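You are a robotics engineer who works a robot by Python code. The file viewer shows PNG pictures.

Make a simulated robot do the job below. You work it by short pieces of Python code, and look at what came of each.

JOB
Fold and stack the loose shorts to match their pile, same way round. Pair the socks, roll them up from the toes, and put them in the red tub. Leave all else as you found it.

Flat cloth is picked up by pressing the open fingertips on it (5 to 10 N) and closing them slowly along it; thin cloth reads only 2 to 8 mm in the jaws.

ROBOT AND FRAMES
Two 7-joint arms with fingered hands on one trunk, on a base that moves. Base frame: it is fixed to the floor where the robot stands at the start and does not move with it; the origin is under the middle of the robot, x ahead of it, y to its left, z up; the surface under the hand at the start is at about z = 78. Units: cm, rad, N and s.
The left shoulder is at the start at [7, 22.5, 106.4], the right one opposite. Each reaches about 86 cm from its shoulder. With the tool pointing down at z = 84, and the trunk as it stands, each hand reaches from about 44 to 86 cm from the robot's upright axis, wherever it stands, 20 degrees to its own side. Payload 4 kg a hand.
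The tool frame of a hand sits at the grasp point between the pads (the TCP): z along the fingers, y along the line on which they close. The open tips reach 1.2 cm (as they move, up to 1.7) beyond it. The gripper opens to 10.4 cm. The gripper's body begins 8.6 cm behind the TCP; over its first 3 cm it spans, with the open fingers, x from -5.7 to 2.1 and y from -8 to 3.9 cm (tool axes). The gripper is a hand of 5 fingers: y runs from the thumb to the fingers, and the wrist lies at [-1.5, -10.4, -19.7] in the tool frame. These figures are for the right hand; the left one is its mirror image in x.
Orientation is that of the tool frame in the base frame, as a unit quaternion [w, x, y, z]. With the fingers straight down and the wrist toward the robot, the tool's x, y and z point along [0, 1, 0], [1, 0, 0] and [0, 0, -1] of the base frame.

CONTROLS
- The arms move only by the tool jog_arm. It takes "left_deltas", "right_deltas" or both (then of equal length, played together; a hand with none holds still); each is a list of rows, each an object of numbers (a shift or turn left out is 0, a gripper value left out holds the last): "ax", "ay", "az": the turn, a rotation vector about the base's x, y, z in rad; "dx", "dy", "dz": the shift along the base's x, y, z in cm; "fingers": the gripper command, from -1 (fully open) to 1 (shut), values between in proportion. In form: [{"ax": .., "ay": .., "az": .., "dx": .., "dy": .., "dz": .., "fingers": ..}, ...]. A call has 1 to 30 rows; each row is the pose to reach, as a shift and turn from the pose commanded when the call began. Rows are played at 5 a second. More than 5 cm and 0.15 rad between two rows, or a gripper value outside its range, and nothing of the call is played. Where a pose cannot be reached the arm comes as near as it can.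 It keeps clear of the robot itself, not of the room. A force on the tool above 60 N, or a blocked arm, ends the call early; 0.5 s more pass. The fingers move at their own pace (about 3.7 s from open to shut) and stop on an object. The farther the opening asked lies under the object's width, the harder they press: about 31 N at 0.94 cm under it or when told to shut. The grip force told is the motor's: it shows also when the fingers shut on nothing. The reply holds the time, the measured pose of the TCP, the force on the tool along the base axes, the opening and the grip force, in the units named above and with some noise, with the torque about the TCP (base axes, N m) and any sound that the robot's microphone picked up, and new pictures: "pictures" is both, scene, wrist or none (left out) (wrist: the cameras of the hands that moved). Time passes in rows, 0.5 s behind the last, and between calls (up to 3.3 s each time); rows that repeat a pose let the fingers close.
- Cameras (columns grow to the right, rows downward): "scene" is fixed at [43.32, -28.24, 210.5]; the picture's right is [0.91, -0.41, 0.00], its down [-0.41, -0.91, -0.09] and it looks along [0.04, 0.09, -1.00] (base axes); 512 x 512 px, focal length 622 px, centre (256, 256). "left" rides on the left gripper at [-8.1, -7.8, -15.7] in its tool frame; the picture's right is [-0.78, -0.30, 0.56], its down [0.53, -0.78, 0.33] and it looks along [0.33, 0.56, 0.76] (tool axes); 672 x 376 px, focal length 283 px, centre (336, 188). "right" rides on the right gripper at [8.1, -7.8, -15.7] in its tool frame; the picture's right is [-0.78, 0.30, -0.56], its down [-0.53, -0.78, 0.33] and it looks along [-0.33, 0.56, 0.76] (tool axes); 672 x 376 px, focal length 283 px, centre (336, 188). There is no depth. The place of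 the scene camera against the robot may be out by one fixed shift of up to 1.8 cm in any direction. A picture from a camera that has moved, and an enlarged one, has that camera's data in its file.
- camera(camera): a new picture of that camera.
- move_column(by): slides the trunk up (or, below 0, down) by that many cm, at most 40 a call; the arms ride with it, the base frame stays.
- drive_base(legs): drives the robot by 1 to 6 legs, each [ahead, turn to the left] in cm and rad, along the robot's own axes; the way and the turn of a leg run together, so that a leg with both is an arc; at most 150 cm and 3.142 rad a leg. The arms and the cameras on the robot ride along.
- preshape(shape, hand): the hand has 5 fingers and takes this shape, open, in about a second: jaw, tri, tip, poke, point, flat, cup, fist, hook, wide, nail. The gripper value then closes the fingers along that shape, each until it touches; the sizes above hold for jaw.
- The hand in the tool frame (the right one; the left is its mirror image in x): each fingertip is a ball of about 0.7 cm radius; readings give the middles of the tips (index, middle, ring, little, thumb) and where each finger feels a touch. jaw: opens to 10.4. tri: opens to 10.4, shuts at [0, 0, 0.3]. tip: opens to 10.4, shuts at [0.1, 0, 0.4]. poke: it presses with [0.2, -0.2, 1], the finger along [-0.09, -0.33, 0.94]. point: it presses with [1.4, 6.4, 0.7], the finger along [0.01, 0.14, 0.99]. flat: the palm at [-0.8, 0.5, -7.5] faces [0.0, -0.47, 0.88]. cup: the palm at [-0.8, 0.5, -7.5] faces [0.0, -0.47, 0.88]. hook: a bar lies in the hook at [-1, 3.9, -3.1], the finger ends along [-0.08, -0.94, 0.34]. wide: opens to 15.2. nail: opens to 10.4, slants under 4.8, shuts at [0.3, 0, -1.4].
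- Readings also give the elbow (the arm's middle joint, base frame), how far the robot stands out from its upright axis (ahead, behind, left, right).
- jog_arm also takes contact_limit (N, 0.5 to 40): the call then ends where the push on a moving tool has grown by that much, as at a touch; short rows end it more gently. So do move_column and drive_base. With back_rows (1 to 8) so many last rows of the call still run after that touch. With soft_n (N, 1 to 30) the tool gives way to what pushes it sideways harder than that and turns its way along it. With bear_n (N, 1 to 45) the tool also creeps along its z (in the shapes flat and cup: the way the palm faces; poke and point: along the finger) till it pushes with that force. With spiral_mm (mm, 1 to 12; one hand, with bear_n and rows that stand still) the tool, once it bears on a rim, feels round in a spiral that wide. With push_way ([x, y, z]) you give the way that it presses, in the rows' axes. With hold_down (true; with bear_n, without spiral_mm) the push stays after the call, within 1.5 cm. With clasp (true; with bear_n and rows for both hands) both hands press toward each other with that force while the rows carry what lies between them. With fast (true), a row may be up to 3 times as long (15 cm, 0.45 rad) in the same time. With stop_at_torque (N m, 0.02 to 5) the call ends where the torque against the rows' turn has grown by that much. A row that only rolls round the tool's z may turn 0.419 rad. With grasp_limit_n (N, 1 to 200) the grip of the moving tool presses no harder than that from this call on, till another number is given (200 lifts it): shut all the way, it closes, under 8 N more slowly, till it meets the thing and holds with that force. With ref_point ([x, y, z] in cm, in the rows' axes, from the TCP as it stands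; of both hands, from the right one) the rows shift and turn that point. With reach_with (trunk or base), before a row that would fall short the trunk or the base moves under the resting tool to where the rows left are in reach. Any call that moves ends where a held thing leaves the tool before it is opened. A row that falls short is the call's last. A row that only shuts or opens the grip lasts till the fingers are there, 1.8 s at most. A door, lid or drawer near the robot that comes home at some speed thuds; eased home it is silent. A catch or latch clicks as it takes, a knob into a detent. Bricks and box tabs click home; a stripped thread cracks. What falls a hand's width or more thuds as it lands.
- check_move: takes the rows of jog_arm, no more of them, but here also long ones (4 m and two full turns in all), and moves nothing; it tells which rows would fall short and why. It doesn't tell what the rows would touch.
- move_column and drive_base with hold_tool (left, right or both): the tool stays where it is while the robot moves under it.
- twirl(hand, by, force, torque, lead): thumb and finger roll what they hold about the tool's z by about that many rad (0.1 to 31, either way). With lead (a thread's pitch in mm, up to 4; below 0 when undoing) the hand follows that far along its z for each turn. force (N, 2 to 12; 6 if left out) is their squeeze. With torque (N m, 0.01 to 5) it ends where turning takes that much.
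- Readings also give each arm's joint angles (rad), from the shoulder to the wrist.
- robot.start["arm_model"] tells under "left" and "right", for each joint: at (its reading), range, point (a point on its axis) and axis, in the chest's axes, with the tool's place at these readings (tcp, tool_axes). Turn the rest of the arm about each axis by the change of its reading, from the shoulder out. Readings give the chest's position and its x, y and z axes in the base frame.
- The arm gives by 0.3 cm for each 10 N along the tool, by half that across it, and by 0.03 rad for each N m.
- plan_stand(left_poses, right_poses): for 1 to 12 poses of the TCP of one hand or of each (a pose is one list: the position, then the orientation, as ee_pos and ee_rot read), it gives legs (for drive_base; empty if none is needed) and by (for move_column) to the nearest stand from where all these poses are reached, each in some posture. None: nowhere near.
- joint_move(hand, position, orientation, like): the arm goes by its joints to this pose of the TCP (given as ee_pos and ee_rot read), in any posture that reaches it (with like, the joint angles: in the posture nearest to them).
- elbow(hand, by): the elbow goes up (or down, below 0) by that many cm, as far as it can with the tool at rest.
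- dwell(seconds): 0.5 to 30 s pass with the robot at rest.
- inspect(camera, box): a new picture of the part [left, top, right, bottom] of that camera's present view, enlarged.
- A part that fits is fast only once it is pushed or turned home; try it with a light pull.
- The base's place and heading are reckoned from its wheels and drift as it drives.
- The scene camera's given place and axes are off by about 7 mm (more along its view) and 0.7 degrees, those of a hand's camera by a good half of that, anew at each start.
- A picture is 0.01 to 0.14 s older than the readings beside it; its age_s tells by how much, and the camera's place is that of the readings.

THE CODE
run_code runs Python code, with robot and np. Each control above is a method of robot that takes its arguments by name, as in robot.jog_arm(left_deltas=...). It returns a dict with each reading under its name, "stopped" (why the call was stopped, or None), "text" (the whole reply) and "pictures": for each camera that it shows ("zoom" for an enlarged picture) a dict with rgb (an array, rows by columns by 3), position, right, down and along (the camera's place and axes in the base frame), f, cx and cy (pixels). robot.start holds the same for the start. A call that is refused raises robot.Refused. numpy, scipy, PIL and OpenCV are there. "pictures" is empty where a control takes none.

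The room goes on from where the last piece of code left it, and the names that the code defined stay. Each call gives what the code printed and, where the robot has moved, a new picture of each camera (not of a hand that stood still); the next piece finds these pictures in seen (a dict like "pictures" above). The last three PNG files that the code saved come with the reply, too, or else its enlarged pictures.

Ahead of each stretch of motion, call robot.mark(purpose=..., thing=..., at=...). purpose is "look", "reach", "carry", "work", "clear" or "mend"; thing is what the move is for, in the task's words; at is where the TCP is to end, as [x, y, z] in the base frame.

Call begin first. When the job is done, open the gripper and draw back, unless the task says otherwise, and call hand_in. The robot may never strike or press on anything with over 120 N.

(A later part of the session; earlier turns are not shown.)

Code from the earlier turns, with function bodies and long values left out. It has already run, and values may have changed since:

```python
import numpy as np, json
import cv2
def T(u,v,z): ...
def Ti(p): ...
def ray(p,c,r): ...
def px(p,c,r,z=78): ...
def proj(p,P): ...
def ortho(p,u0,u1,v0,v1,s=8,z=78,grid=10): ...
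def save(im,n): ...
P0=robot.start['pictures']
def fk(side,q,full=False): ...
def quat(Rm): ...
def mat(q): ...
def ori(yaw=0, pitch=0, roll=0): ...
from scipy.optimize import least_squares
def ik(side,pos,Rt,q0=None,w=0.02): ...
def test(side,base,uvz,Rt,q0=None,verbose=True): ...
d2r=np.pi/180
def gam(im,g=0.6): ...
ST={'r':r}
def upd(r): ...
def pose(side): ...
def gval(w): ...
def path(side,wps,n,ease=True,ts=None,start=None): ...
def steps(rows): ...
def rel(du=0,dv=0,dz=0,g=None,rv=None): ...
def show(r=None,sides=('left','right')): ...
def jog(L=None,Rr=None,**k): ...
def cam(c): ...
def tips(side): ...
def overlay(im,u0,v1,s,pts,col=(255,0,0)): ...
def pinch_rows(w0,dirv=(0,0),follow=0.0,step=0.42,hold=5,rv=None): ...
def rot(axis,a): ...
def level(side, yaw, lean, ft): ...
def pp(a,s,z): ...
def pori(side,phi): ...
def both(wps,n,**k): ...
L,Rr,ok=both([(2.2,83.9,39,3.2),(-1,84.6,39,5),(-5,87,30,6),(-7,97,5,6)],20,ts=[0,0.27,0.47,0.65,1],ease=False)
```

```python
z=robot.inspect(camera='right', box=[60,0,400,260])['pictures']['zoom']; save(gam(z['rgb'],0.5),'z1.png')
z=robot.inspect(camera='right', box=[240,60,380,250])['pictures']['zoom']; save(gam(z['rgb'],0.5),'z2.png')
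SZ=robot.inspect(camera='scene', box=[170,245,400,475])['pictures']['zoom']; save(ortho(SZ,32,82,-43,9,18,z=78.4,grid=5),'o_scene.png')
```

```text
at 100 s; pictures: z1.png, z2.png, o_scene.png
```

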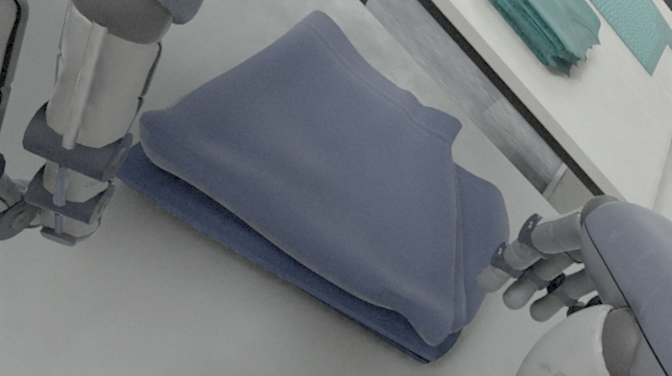

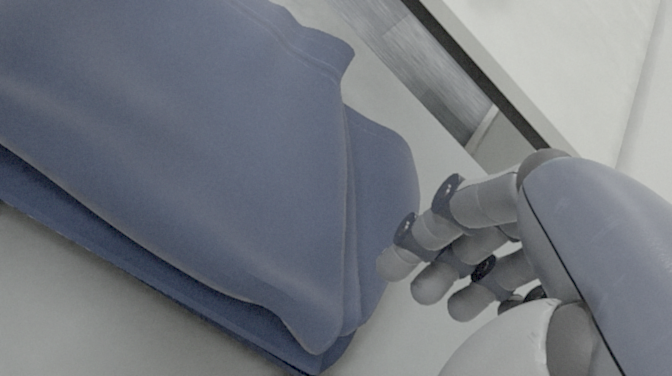

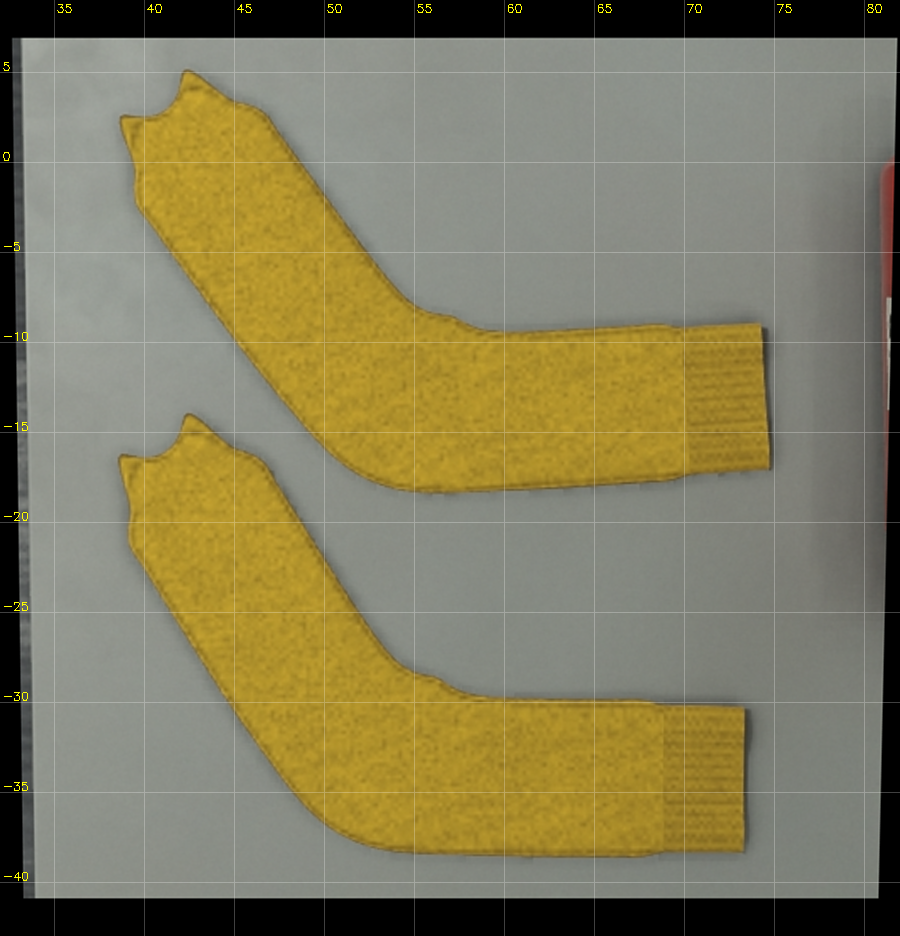

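```python
import time, shutil
print(shutil.which('gcc'), shutil.which('cc'))
ps=cam('scene')
print('wall foot',px(ps,20,481,0),px(ps,160,480,0))
z=robot.inspect(camera='scene', box=[380,255,512,420])['pictures']['zoom']; save(gam(z['rgb'],0.8),'z1.png')
z2_=robot.inspect(camera='scene', box=[0,400,260,512])['pictures']['zoom']; save(gam(z2_['rgb'],0.8),'z2.png')
def tri(obs):
    A=np.zeros((3,3));b=np.zeros(3)
    for p,c,r_ in obs:
        d=ray(p,c,r_);d=d/np.linalg.norm(d);M=np.eye(3)-np.outer(d,d);A+=M;b+=M@p['position']
    return Ti(np.linalg.solve(A,b))
pr0=P0['right']
print('tub near-left bottom',px(pr0,314,104,78),'near-left rim',tri([(pr0,334,76),(P0['scene'],403,274)]),'far-left rim',tri([(pr0,401,48),(P0['scene'],504,273)]))
```

```text
None None
wall foot [-26.52878756 -62.35063912   0.        ] [ 19.51112863 -62.03123415   0.        ]
tub near-left bottom [80.47489706 -0.62687507 78.        ] near-left rim [81.36202671  0.23685395 82.8705999 ] far-left rim [102.31222837   0.55943991  82.38504051]
at 100 s; pictures: z1.png, z2.png
```

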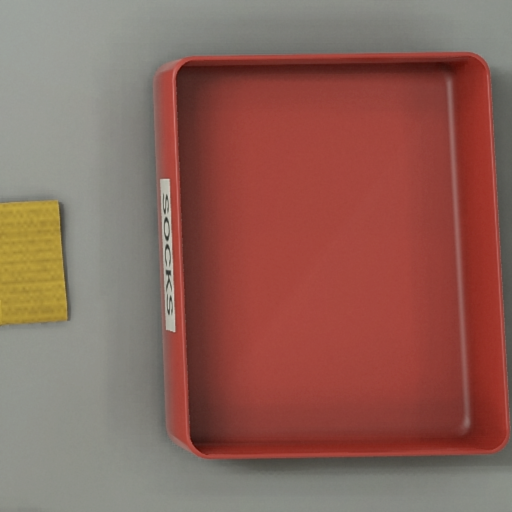

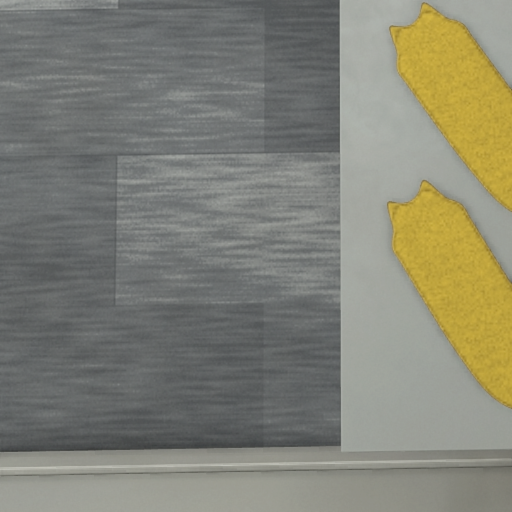

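```python
q0l=ST['r']['left_joint angles'];q0r=ST['r']['right_joint angles']
for base in [(8,-2,0,112.3),(8,0,-10*d2r,112.3),(10,2,-10*d2r,112.3)]:
    print('--')
    ql,_=test('left',base,(43.2,-22,79.5),ori(-146*d2r),q0l); test('left',base,(43.6,-2.5,80),ori(-143*d2r),ql)
    qr,_=test('right',base,(64,-34.3,79.5),ori(90*d2r),q0r); test('right',base,(65,-13.5,80),ori(93*d2r),qr)
```

```text
--
left (8, -2, 0, 112.3) (43.2, -22, 79.5) err 0.00 q [ 1.09 -0.19 -1.37  1.2   1.63 -1.43 -1.24] elbow [43. 12. 98.] reach 55
left (8, -2, 0, 112.3) (43.6, -2.5, 80) err 0.00 q [ 1.02  0.4  -1.29  1.77  1.69 -1.48 -1.22] elbow [42. 32. 97.] reach 44
right (8, -2, 0, 112.3) (64, -34.3, 79.5) err 0.00 q [ 1.01  0.87 -1.01  1.14  1.84 -1.43 -1.45] elbow [ 35. -49. 101.] reach 56
right (8, -2, 0, 112.3) (65, -13.5, 80) err 0.00 q [ 1.1   0.57 -1.16  1.29  1.72 -1.25 -1.08] elbow [ 41. -41. 100.] reach 54
--
left (8, 0, -0.17453292519943295, 112.3) (43.2, -22, 79.5) err 0.00 q [ 1.06 -0.03 -1.3   1.33  1.58 -1.41 -1.13] elbow [47. 13. 97.] reach 53
left (8, 0, -0.17453292519943295, 112.3) (43.6, -2.5, 80) err 0.00 q [ 0.95  0.56 -1.22  1.89  1.66 -1.43 -1.12] elbow [45. 32. 96.] reach 41
right (8, 0, -0.17453292519943295, 112.3) (64, -34.3, 79.5) err 0.00 q [ 1.15  0.56 -1.07  0.84  1.78 -1.52 -1.57] elbow [ 35. -44. 101.] reach 60
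right (8, 0, -0.17453292519943295, 112.3) (65, -13.5, 80) err 0.00 q [ 1.14  0.3  -1.14  1.04  1.67 -1.35 -1.21] elbow [ 39. -36. 100.] reach 57
--
left (10, 2, -0.17453292519943295, 112.3) (43.2, -22, 79.5) err 0.00 q [ 1.05 -0.09 -1.33  1.32  1.56 -1.38 -1.09] elbow [48. 13. 97.] reach 53
left (10, 2, -0.17453292519943295, 112.3) (43.6, -2.5, 80) err 0.00 q [ 0.95  0.51 -1.25  1.92  1.62 -1.4  -1.04] elbow [48. 33. 96.] reach 40
right (10, 2, -0.17453292519943295, 112.3) (64, -34.3, 79.5) err 0.00 q [ 1.12  0.64 -1.05  0.93  1.79 -1.52 -1.57] elbow [ 35. -44. 101.] reach 59
right (10, 2, -0.17453292519943295, 112.3) (65, -13.5, 80) err 0.00 q [ 1.11  0.39 -1.14  1.17  1.68 -1.34 -1.18] elbow [ 39. -37.  99.] reach 56
at 100 s; pictures: none, as the robot has not moved
```

```python
robot.mark(purpose='reach',thing='the socks (driving to their place at the table)',at=list(T(64,-34,84)))
r=upd(robot.drive_base(legs=[[-27,0.93]])); show()
pl=cam('left')
uv=[proj(pl,T(*p)) for p in [(48,96,81),(57,67,79),(86,75,81),(82,100,83),(68,102,83)]]; print(np.round(uv))
uv=np.array(uv); b=[max(0,int(uv[:,0].min())-15),max(0,int(uv[:,1].min())-15),min(672,int(uv[:,0].max())+15),min(376,int(uv[:,1].max())+15)]
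if b[2]>b[0]+20 and b[3]>b[1]+20:
    z=robot.inspect(camera='left', box=b)['pictures']['zoom']; save(gam(z['rgb'],0.6),'z1.png')
```

```text
t 102.7 stopped None chest [ 11.8  36.  112.3] hd 79.0
left [27.69 67.29 96.9 ] y [ 0.92 -0.38 -0.08] z [-0.08  0.03 -1.  ] F [-1.  -0.9  1. ] w 5.81 grip 0.0 elbow [ -7.  79. 105.] q [1.318, 0.195, -1.161, 1.974, 1.506, -1.429, -0.059]
right [34.82 84.46 96.91] y [-0.92  0.38  0.08] z [-0.08  0.03 -1.  ] F [ 0.6 -0.6  0.3] w 5.97 grip 0.0 elbow [ 62.  56. 106.] q [1.248, 0.831, -1.019, 1.744, 1.77, -1.272, -0.536]
[[212. 307.]
 [291. 145.]
 [202. 115.]
 [143. 207.]
 [153. 254.]]
at 103 s; pictures: scene, right, left, z1.png
```

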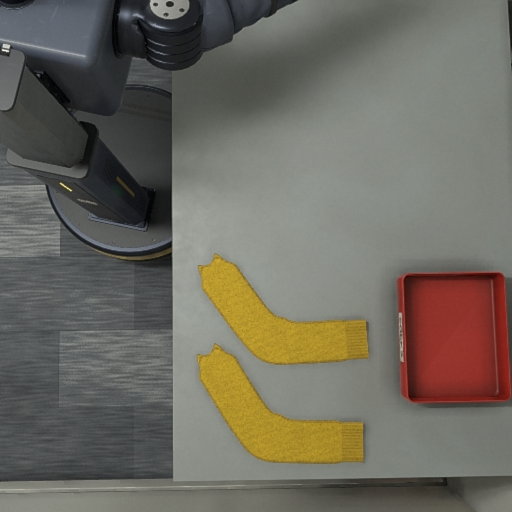

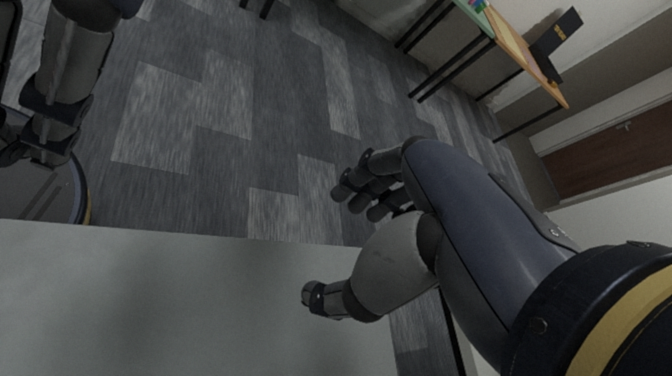

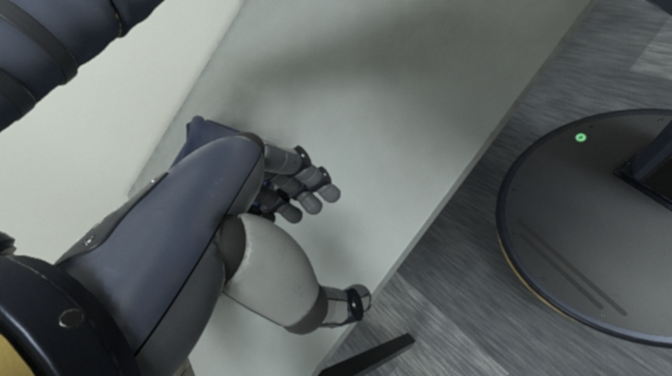

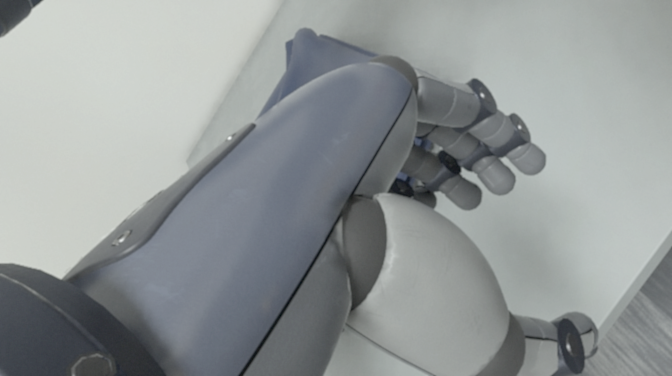

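```python
r=upd(robot.drive_base(legs=[[-36.5,0],[0,-1.41]])); show()
pl=cam('left');pr=cam('right');ps=cam('scene')
save(gam(ortho(pl,28,85,-45,12,14,z=78.4,grid=5),0.8),'o_left.png')
save(gam(ortho(pr,28,105,-45,30,11,z=78.4,grid=5),0.7),'o_right.png')
```

```text
t 108.7 stopped None chest [  4.8  -0.4 112.3] hd -3.0
left [ 38.05 -11.78  96.88] y [-0.25 -0.97 -0.08] z [ 0.02  0.08 -1.  ] F [ 1.5 -0.7  1.3] w 5.81 grip 0.0 elbow [ 45.  25. 105.] q [1.316, 0.195, -1.161, 1.974, 1.506, -1.429, -0.061]
right [ 56.02 -16.45  96.95] y [0.25 0.96 0.08] z [ 0.02  0.08 -1.  ] F [-1.1 -0.6  1.4] w 5.97 grip 0.0 elbow [ 32. -48. 106.] q [1.246, 0.831, -1.018, 1.745, 1.77, -1.272, -0.534]
at 109 s; pictures: scene, right, left, o_left.png, o_right.png
```

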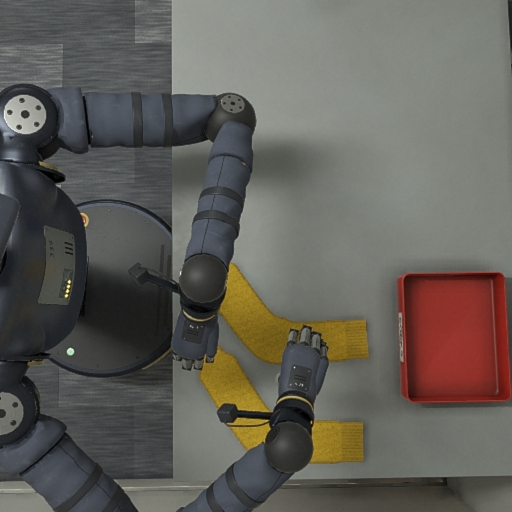

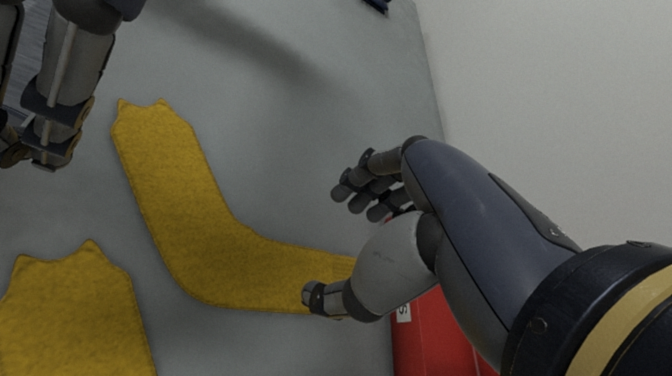

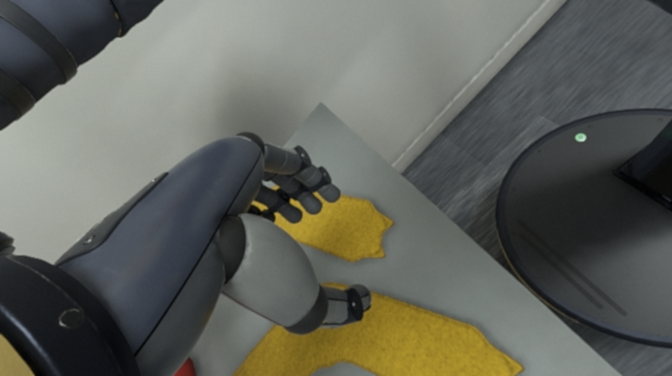

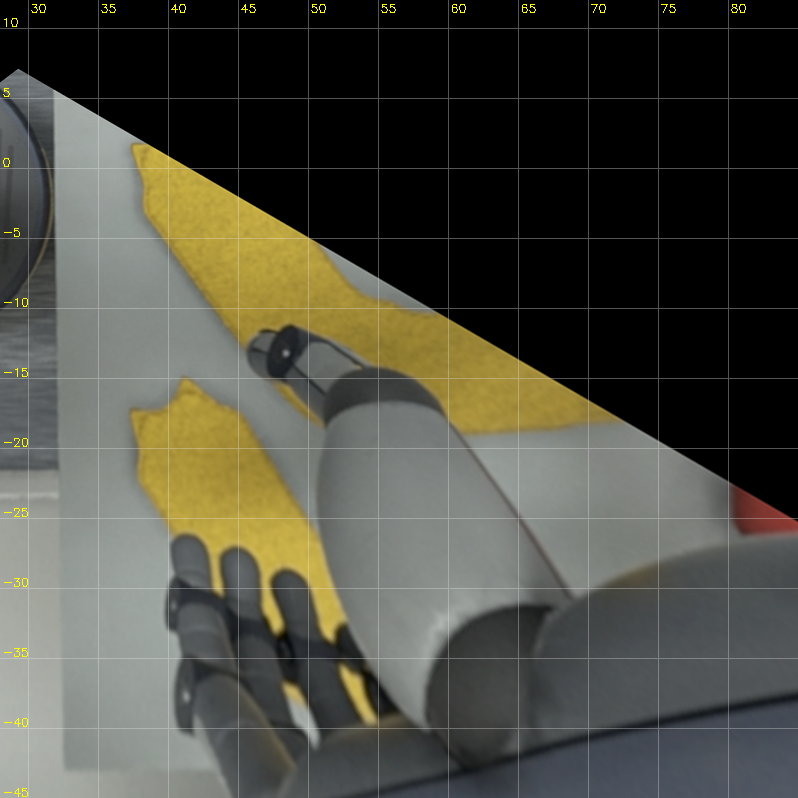

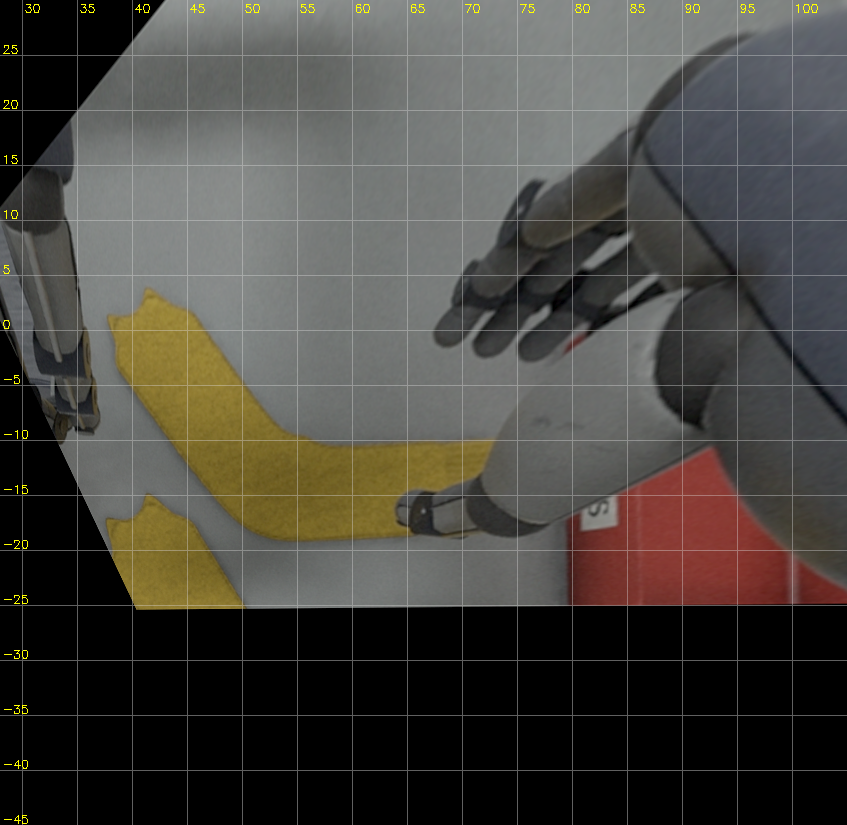

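```python
OFF=np.array([-1.15,-0.95])
im=ortho(SZ,32,82,-43,9,10,z=78.4,grid=0).astype(int)
def ymask(im): im=im.astype(int); return ((im[...,0]-im[...,2]>45)&(im[...,1]-im[...,2]>30)).astype(np.uint8)
n_,lab,st_,cen=cv2.connectedComponentsWithStats(ymask(im))
ids=np.argsort(-st_[1:,4])[:2]+1; ids=sorted(ids,key=lambda i:cen[i][1])
def cont(i):
    c=max(cv2.findContours((lab==i).astype(np.uint8),cv2.RETR_EXTERNAL,cv2.CHAIN_APPROX_NONE)[0],key=len)[:,0].astype(float)
    return np.c_[32+c[:,0]/10,9-c[:,1]/10]+OFF
CA,CB=cont(ids[0]),cont(ids[1])
from scipy.spatial import cKDTree
tA=cKDTree(CA)
def xf(x,P): c,s=np.cos(x[2]),np.sin(x[2]); return (P-CB.mean(0))@np.array([[c,s],[-s,c]])+CB.mean(0)+x[:2]
sol=least_squares(lambda x:tA.query(xf(x,CB))[0],[0.5,20,0.03],diff_step=1e-3,x_scale=[1,1,0.05]); XF=sol.x; print(XF,np.sqrt(np.mean(sol.fun**2)))
gBt=np.array([43.25,-22.2]);gBc=np.array([64.9,-35.15]); gAt,gAc=xf(XF,np.array([gBt,gBc])); print(gAt,gAc)
yl=-146.5*d2r; yr=89.5*d2r
robot.mark(purpose='reach',thing='the right-hand sock, at foot and leg',at=list(T(*gBc,79.6)))
L=path('left',[((*gBt,81.5),ori(yl,0.012),4.9)],10); Rr=path('right',[((*gBc,81.5),ori(yr,0.012),4.9)],10)
c=robot.check_move(left_deltas=L,right_deltas=Rr)['text']; print(steps(L),steps(Rr),c[:200])
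if c.startswith('every'):
    r=jog(L,Rr)
    pl=cam('left');pr=cam('right')
    save(overlay(gam(ortho(pl,30,65,-42,-8,22,z=78.4,grid=5),0.8),30,-8,22,tips('left')),'o_left.png')
    save(overlay(gam(ortho(pr,48,83,-44,-8,22,z=78.4,grid=5),0.7),48,-8,22,tips('right')),'o_right.png')
```

```text
[ 0.89221247 20.04421804  0.06925195] 0.04781835989024417
[43.61316024 -2.94799319] [ 66.10736225 -14.36884587]
(np.float64(2.39), np.float64(0.092)) (np.float64(3.2), np.float64(0.032)) every row is in reach
left fingertips at the last pose, as now bent (base frame): [[26.6, -37.9, 81.2], [26.9, -39.6, 81.2], [27.2, -41.3, 81.6], [27.1, -42.8, 82.8], [34.1, -37.3, 81.2]]
right finger
t 111.2 stopped None chest [  4.8  -0.4 112.3] hd -3.0
left [ 43.27 -22.21  81.5 ] y [-0.83 -0.55  0.01] z [-0.01 -0.   -1.  ] F [ 0.2 -1.  -1. ] w 4.95 grip 0.1 elbow [ 43.  12. 102.] q [1.241, -0.197, -1.464, 1.059, 1.843, -1.377, -1.33]
right [ 64.89 -35.1   81.5 ] y [0.01 1.   0.02] z [-0.    0.02 -1.  ] F [0.9 0.3 1.4] w 4.88 grip 0.1 elbow [ 35. -43. 103.] q [1.187, 0.644, -1.037, 0.737, 1.813, -1.56, -1.613]
at 111 s; pictures: scene, right, left, o_left.png, o_right.png
```

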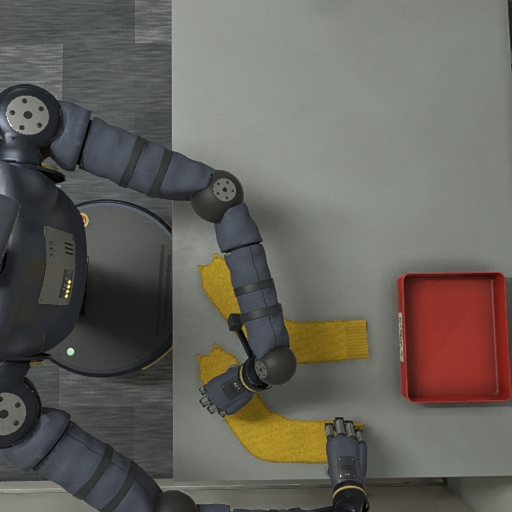

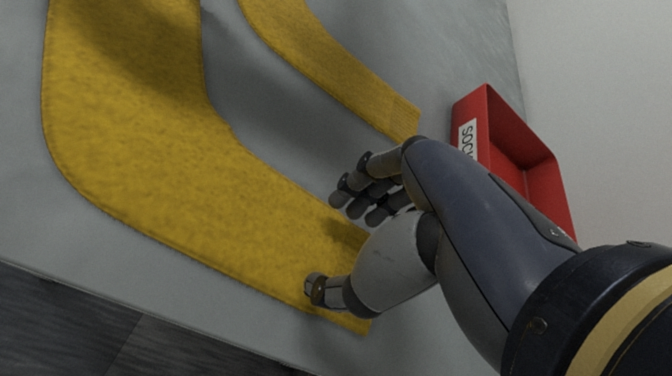

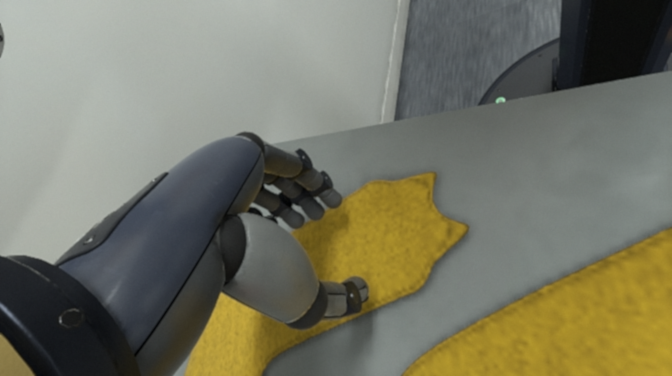

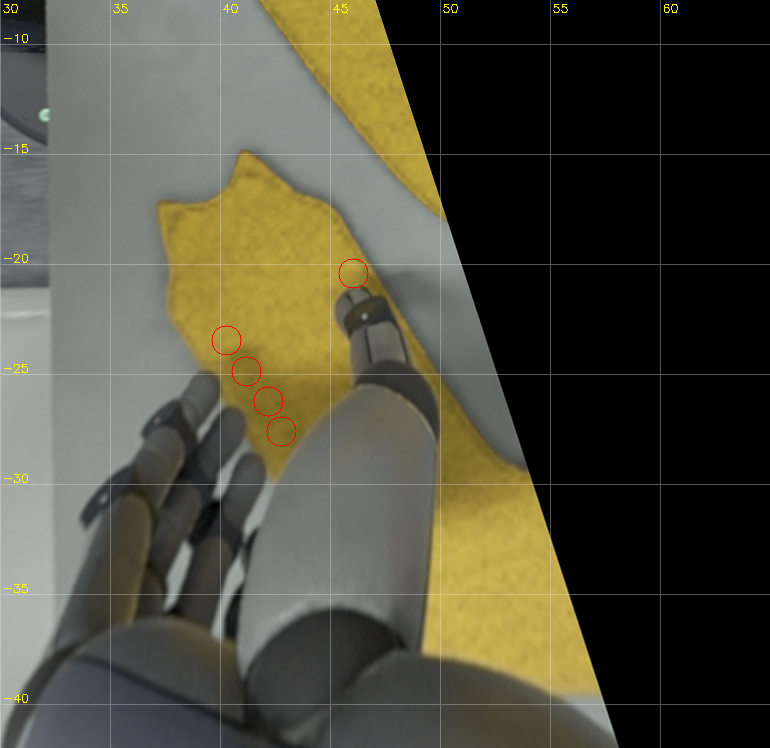

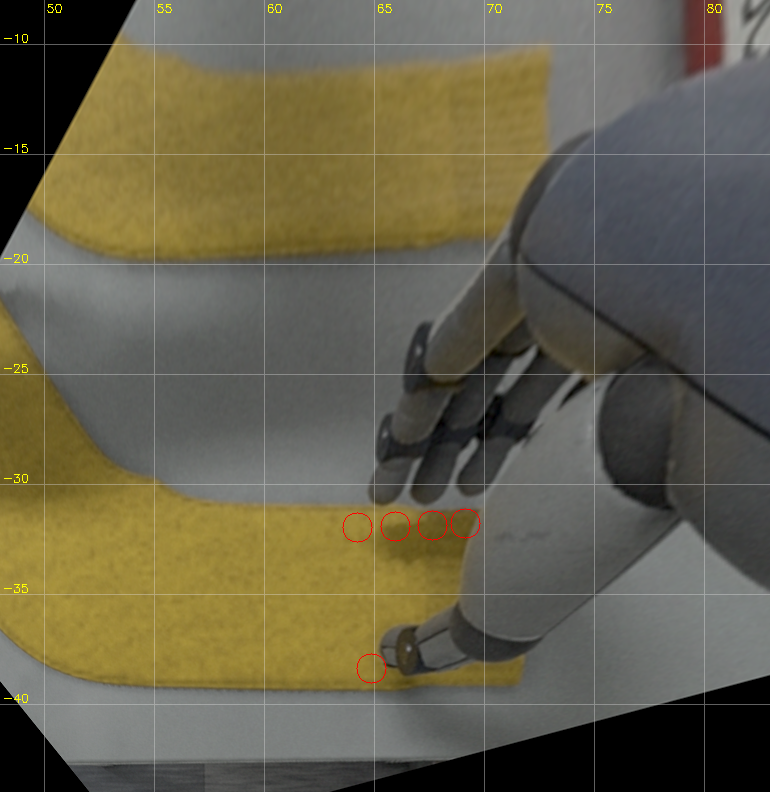

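```python
rows=[rel(0,0,-0.7),rel(0,0,-1.3),rel(0,0,-1.6)]+[rel(0,0,-1.6)]*7
rowsL=[dict(x,**{k:x[k]+v for k,v in rel(-0.15,-0.1).items()}) for x in rows]
r=jog(rowsL,rows,bear_n=6)
if min(r['left_ft_force'][2],r['right_ft_force'][2])>3:
    rows=pinch_rows(4.9,step=0.45,hold=3)
    r=jog(rows,rows,bear_n=6,grasp_limit_n=12)
    print(r['left_fingertips'],r['right_fingertips'])
```

```text
t 113.7 stopped None chest [  4.7  -0.4 112.3] hd -3.0
left [ 43.07 -22.33  79.29] y [-0.83 -0.55  0.01] z [-0.01 -0.01 -1.  ] F [2.6 0.3 4.9] w 4.95 grip 0.0 elbow [ 42.  11. 101.] q [1.201, -0.208, -1.478, 1.031, 1.817, -1.356, -1.36]
right [ 64.89 -35.05  79.29] y [0.01 1.   0.01] z [ 0.    0.01 -1.  ] F [-1.7 -0.   4.9] w 4.91 grip 0.0 elbow [ 36. -42. 102.] q [1.159, 0.618, -1.033, 0.688, 1.799, -1.536, -1.656]
  | left_mean force: [1.82, -0.36, 3.77]
  | right_mean force: [-0.1, 0.4, 1.57]
t 117.6 stopped None chest [  4.7  -0.4 112.3] hd -3.0
left [ 42.95 -22.32  79.21] y [-0.83 -0.55  0.02] z [-0.01 -0.01 -1.  ] F [ 2.1 -1.   5.9] w 1.05 grip 11.6 elbow [ 42.  11. 101.] q [1.197, -0.206, -1.477, 1.031, 1.817, -1.356, -1.361]
right [ 64.84 -34.94  79.21] y [0.01 1.   0.02] z [ 0.    0.02 -1.  ] F [-0.8 -1.1  7.3] w 0.94 grip 12.1 elbow [ 36. -42. 102.] q [1.157, 0.616, -1.03, 0.686, 1.803, -1.536, -1.658]
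  | left_mean force: [1.35, -0.74, 5.8]
  | right_mean force: [-0.2, -0.43, 5.86]
[[-0.59, 1.09, 0.3], [1.1, 1.16, 0.25], [2.73, 0.91, 0.01], [4.24, 0.97, -1.24], [-0.07, -0.36, 0.09]] [[0.64, 1.08, 0.34], [-1.04, 1.03, 0.36], [-2.68, 0.78, 0.07], [-4.32, 1.14, -1.16], [0.02, -0.4, 0.11]]
at 118 s; pictures: scene, right, left
```

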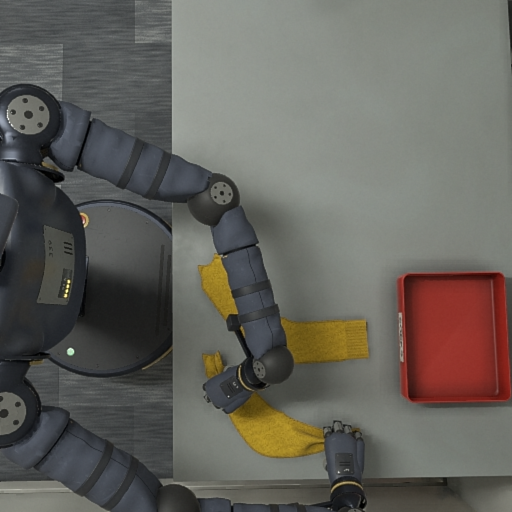

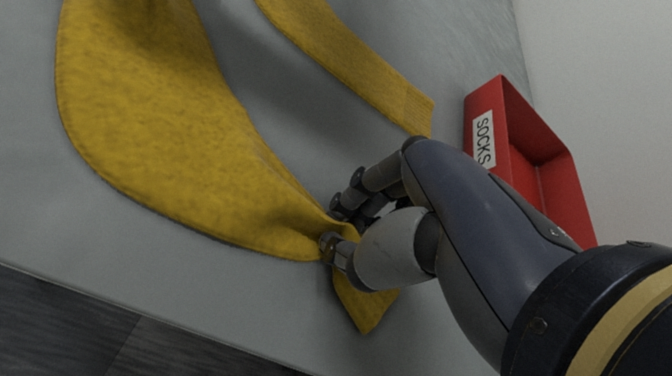

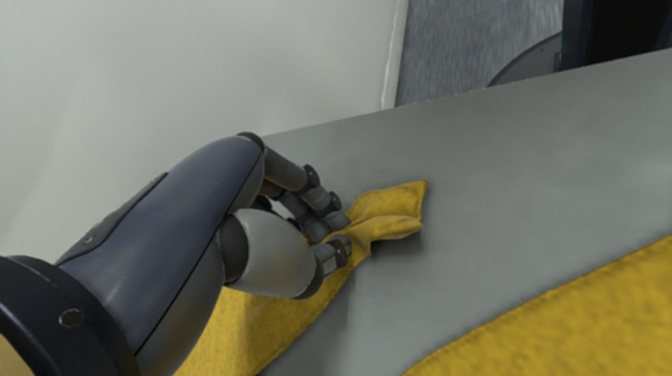

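```python
robot.mark(purpose='carry',thing='the right-hand sock, onto its mate',at=list(T(*gAc,80)))
gBt2=gBt+[-0.15,-0.1]; gAt,gAc=xf(XF,np.array([gBt2,gBc]))
def mid(a,b,f): return a+(b-a)*f
L=path('left',[((*mid(gBt2,gAt,0.08),84),ori(yl),None),((*mid(gBt2,gAt,0.6),89),ori(yl+0.04),None)],11)
Rr=path('right',[((*mid(gBc,gAc,0.08),84),ori(yr),None),((*mid(gBc,gAc,0.6),89),ori(yr+0.04),None)],11)
r=jog(L,Rr)
```

```text
t 120.5 stopped None chest [  4.8  -0.5 112.3] hd -3.0
left [ 43.43 -10.73  88.7 ] y [-0.81 -0.58 -0.  ] z [ 0.  0. -1.] F [ 0.7 -1.3  3.3] w 0.9 grip 12.4 elbow [ 45.  24. 106.] q [1.365, 0.187, -1.429, 1.55, 1.948, -1.393, -1.154]
right [ 65.62 -22.86  88.65] y [-0.03  1.   -0.  ] z [-0. -0. -1.] F [-2.1  0.2 -0.5] w 0.9 grip 11.5 elbow [ 38. -41. 104.] q [1.262, 0.56, -1.045, 1.023, 1.772, -1.531, -1.253]
at 120 s; pictures: scene, right, left
```

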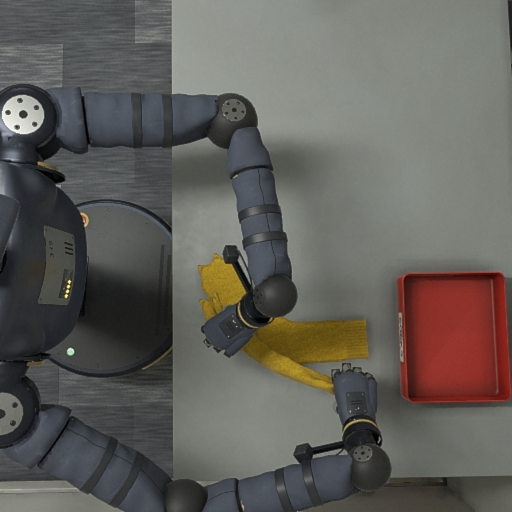

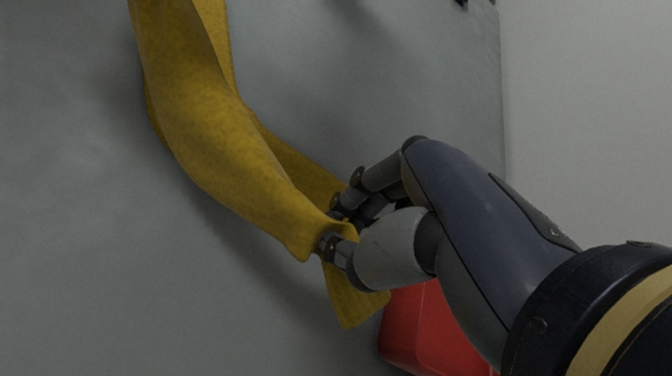

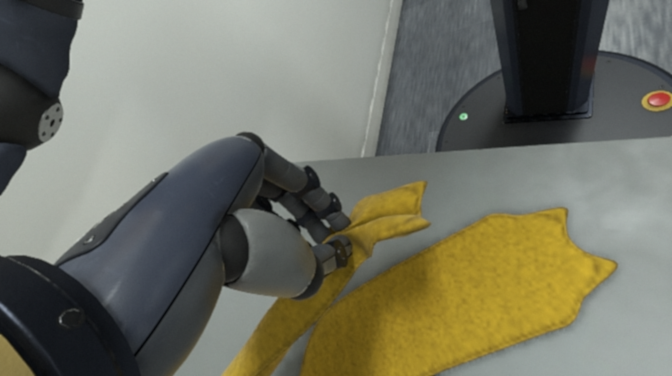

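```python
z=robot.inspect(camera='right', box=[90,0,400,290])['pictures']['zoom']; save(gam(z['rgb'],0.7),'z1.png')
zs=robot.inspect(camera='scene', box=[190,280,350,440])['pictures']['zoom']; save(zs['rgb'],'z2.png')
pr=cam('right')
def draw(im,u0,v1,s,C,col=(255,0,0)):
    im=np.ascontiguousarray(im); cv2.polylines(im,[np.round(np.c_[(C[:,0]-u0)*s,(v1-C[:,1])*s]).astype(np.int32)],True,col,1); return im
save(draw(gam(ortho(pr,35,80,-35,5,20,z=78.4,grid=5),0.7),35,5,20,CA),'o_right.png'); print(Ti(pr['position']))
```

```text
[ 57.72078705 -30.90822612 104.45      ]
at 121 s; pictures: z1.png, z2.png, o_right.png
```

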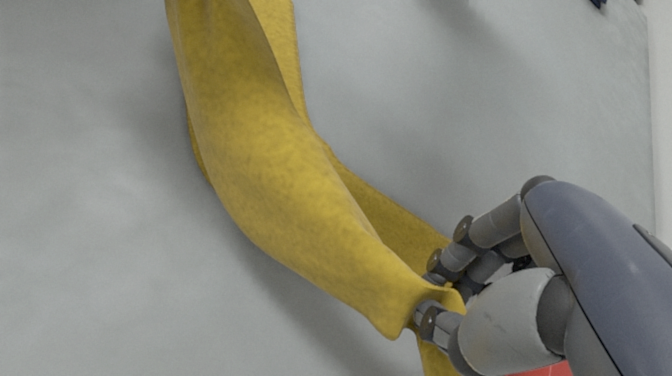

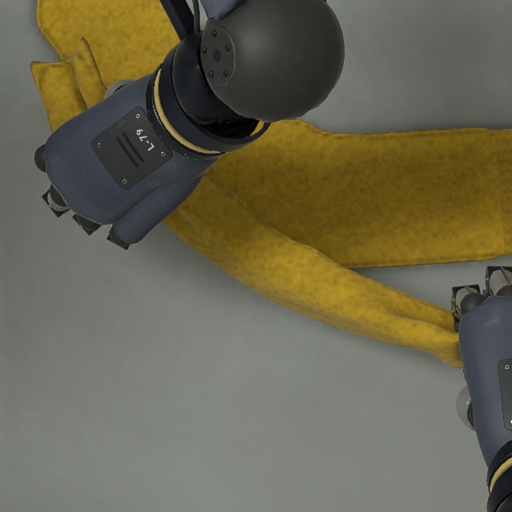

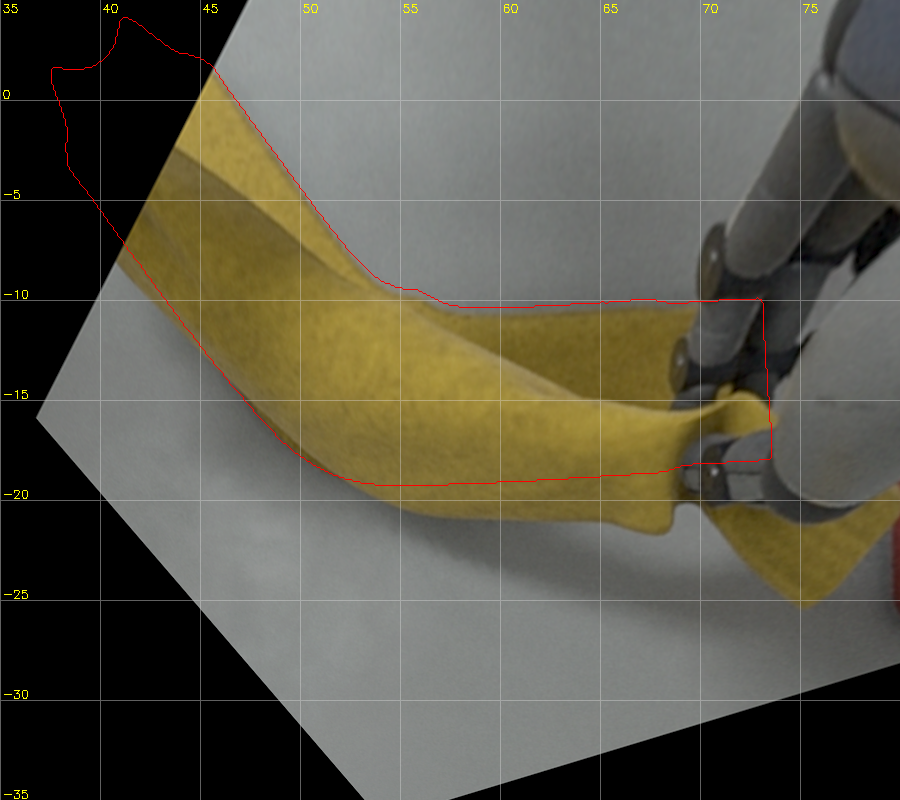

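```python
L=path('left',[((*(mid(gBt2,gAt,0.72)+[-0.6,0]),85.3),ori(yl+0.05),None),((*(mid(gBt2,gAt,0.97)+[-0.1,0]),81.6),ori(yl+0.069),None)],10)
Rr=path('right',[((*(mid(gBc,gAc,0.72)+[-0.6,0]),85.3),ori(yr+0.05),None),((*(mid(gBc,gAc,0.97)+[-0.1,0]),81.6),ori(yr+0.069),None)],10)
r=jog(L,Rr)
pl=cam('left');pr=cam('right')
save(draw(gam(ortho(pr,35,80,-28,8,20,z=78.6,grid=5),0.7),35,8,20,CA),'o_right.png')
save(draw(gam(ortho(pl,30,65,-25,10,20,z=78.6,grid=5),0.8),30,10,20,CA),'o_left.png')
zs=robot.inspect(camera='scene', box=[180,230,390,400])['pictures']['zoom']; save(zs['rgb'],'z2.png')
```

```text
t 123.4 stopped None chest [  4.8  -0.4 112.3] hd -3.0
left [43.39 -3.62 81.59] y [-0.79 -0.61 -0.  ] z [ 0.  0. -1.] F [ 1.6 -1.9  0.5] w 0.9 grip 12.2 elbow [ 43.  31. 102.] q [1.244, 0.4, -1.491, 1.682, 1.871, -1.314, -1.244]
right [ 66.01 -14.94  81.59] y [-0.06  1.   -0.01] z [ 0.   -0.01 -1.  ] F [-2.5  0.1 -1.2] w 0.9 grip 12.4 elbow [ 39. -36. 101.] q [1.168, 0.401, -1.079, 0.972, 1.689, -1.396, -1.262]
at 124 s; pictures: scene, right, left, o_right.png, o_left.png, z2.png
```

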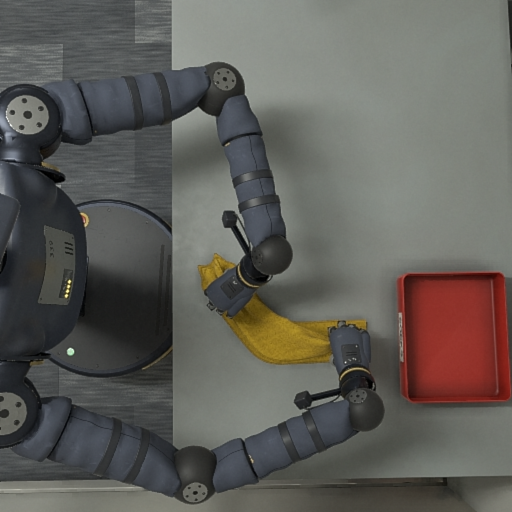

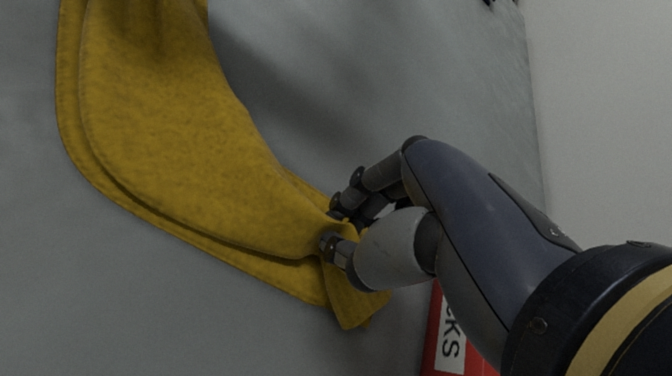

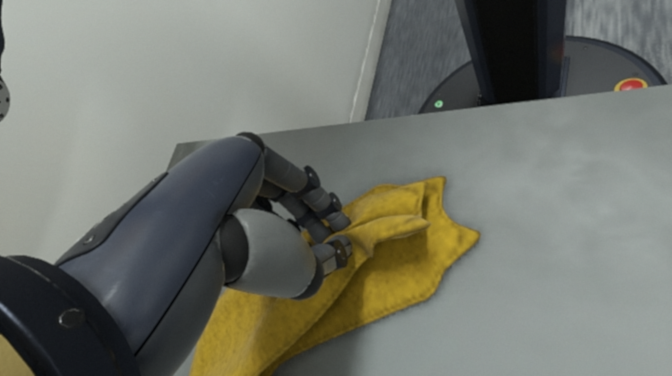

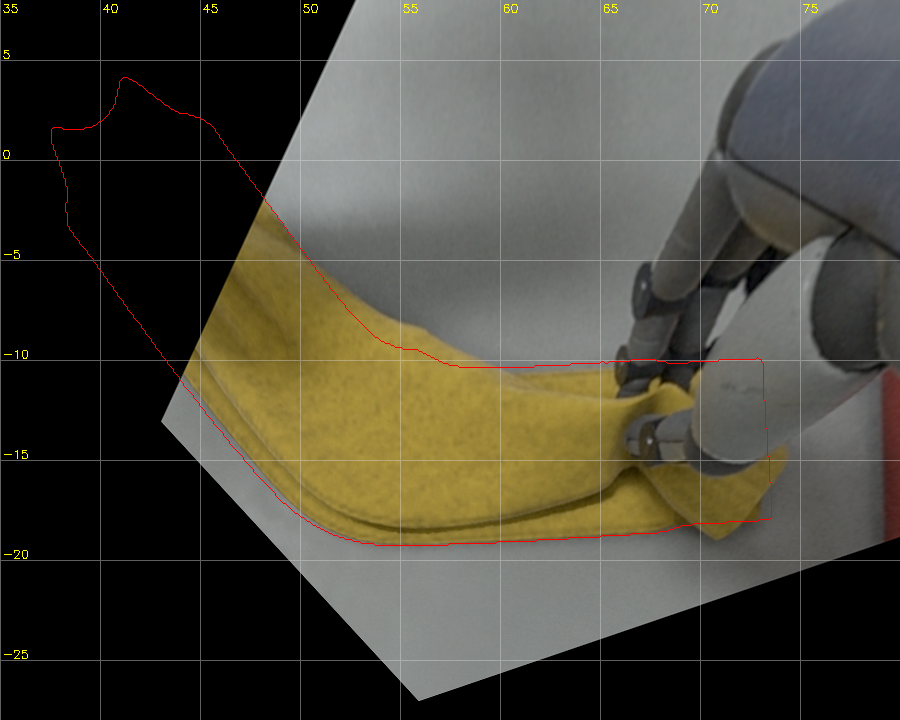

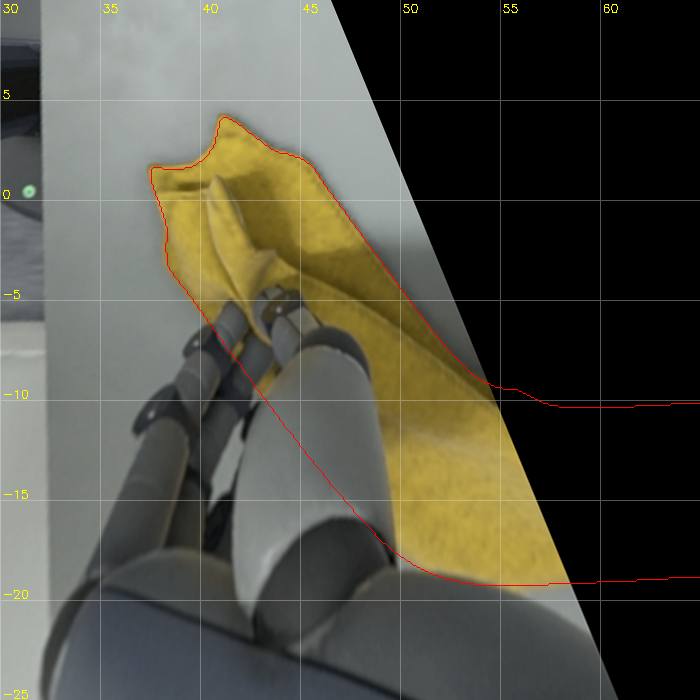

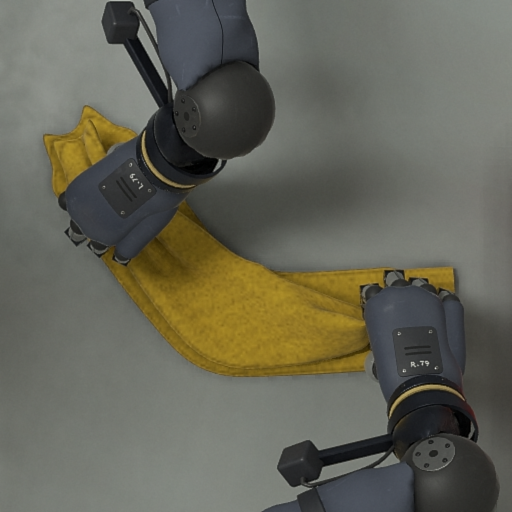

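```python
L=path('left',[((*gAt,79.72),ori(yl+0.069,0.012),None)],4); Rr=path('right',[((*(gAc+[0,-0.1]),79.72),ori(yr+0.069,0.012),None)],4)
r=jog(L,Rr)
robot.mark(purpose='clear',thing='the paired socks',at=list(T(*gAc,86)))
ws=list(np.linspace(1.5,7.4,13))
rows=[rel(0,0,0,gval(w)) for w in ws]+[rel(0,0,0.2,gval(7.4)),rel(0,0,1.5),rel(0,0,3.5),rel(0,0,5.5),rel(0,0,6.5)]
r=jog(rows,rows)
pl=cam('left');pr=cam('right')
zs=robot.inspect(camera='scene', box=[180,230,390,400])['pictures']['zoom']; save(zs['rgb'],'z2.png')
```

```text
t 125.1 stopped None chest [  4.8  -0.4 112.3] hd -3.0
left [43.46 -3.1  79.73] y [-0.8  -0.6   0.02] z [-0.01 -0.01 -1.  ] F [ 0.7 -0.9  2.7] w 0.9 grip 12.0 elbow [ 43.  31. 101.] q [1.206, 0.407, -1.496, 1.651, 1.868, -1.312, -1.3]
right [ 66.13 -14.54  79.78] y [-0.06  1.    0.01] z [-0.    0.01 -1.  ] F [-2.7 -0.1  2.2] w 0.9 grip 12.1 elbow [ 39. -35. 100.] q [1.143, 0.379, -1.073, 0.923, 1.689, -1.377, -1.302]
t 132.0 stopped None chest [  4.8  -0.4 112.4] hd -3.0
left [43.47 -3.06 86.26] y [-0.8  -0.6   0.02] z [-0.01 -0.01 -1.  ] F [ 1.  -1.6  0.3] w 7.14 grip 0.0 elbow [ 43.  32. 105.] q [1.309, 0.421, -1.44, 1.714, 1.951, -1.374, -1.213]
right [ 66.11 -14.57  86.27] y [-0.06  1.    0.01] z [-0.    0.01 -1.  ] F [ 0.3  1.3 -0.5] w 7.25 grip 0.1 elbow [ 39. -36. 103.] q [1.234, 0.414, -1.073, 1.005, 1.728, -1.445, -1.201]
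at 132 s; pictures: scene, right, left, z2.png
```

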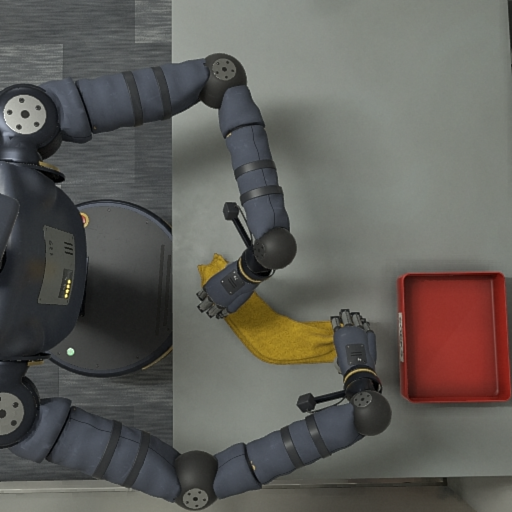

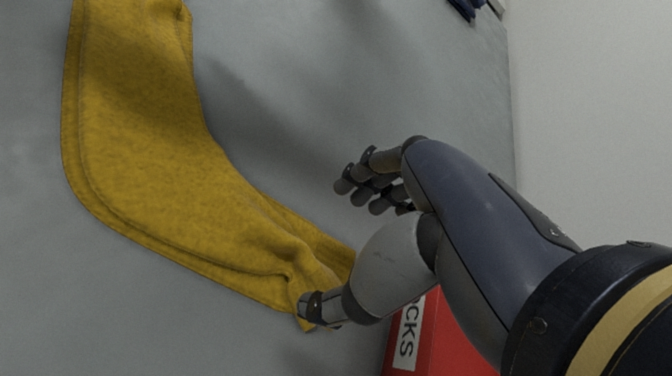

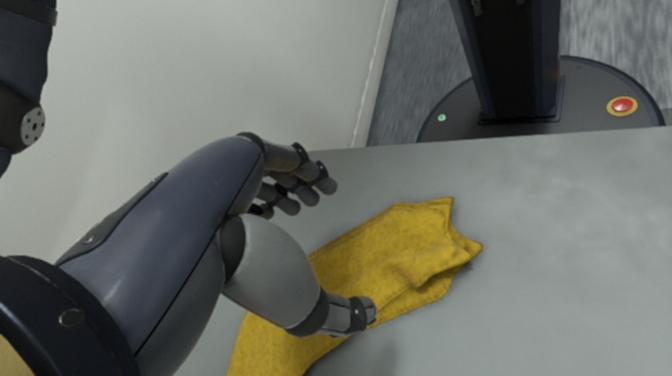

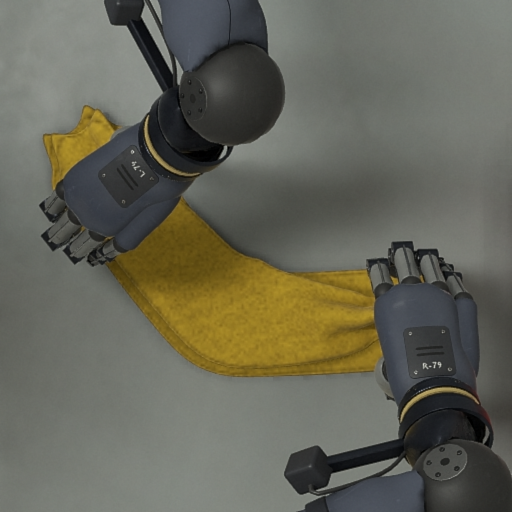

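```python
z=robot.inspect(camera='left', box=[280,170,520,376])['pictures']['zoom']; save(gam(z['rgb'],0.8),'z1.png')
z=robot.inspect(camera='right', box=[170,160,420,350])['pictures']['zoom']; save(gam(z['rgb'],0.7),'z2.png')
pl=cam('left')
save(draw(gam(ortho(pl,30,60,-20,10,26,z=78.6,grid=5),0.8),30,10,26,CA),'o_left.png')
```

```text
at 132 s; pictures: z1.png, z2.png, o_left.png
```

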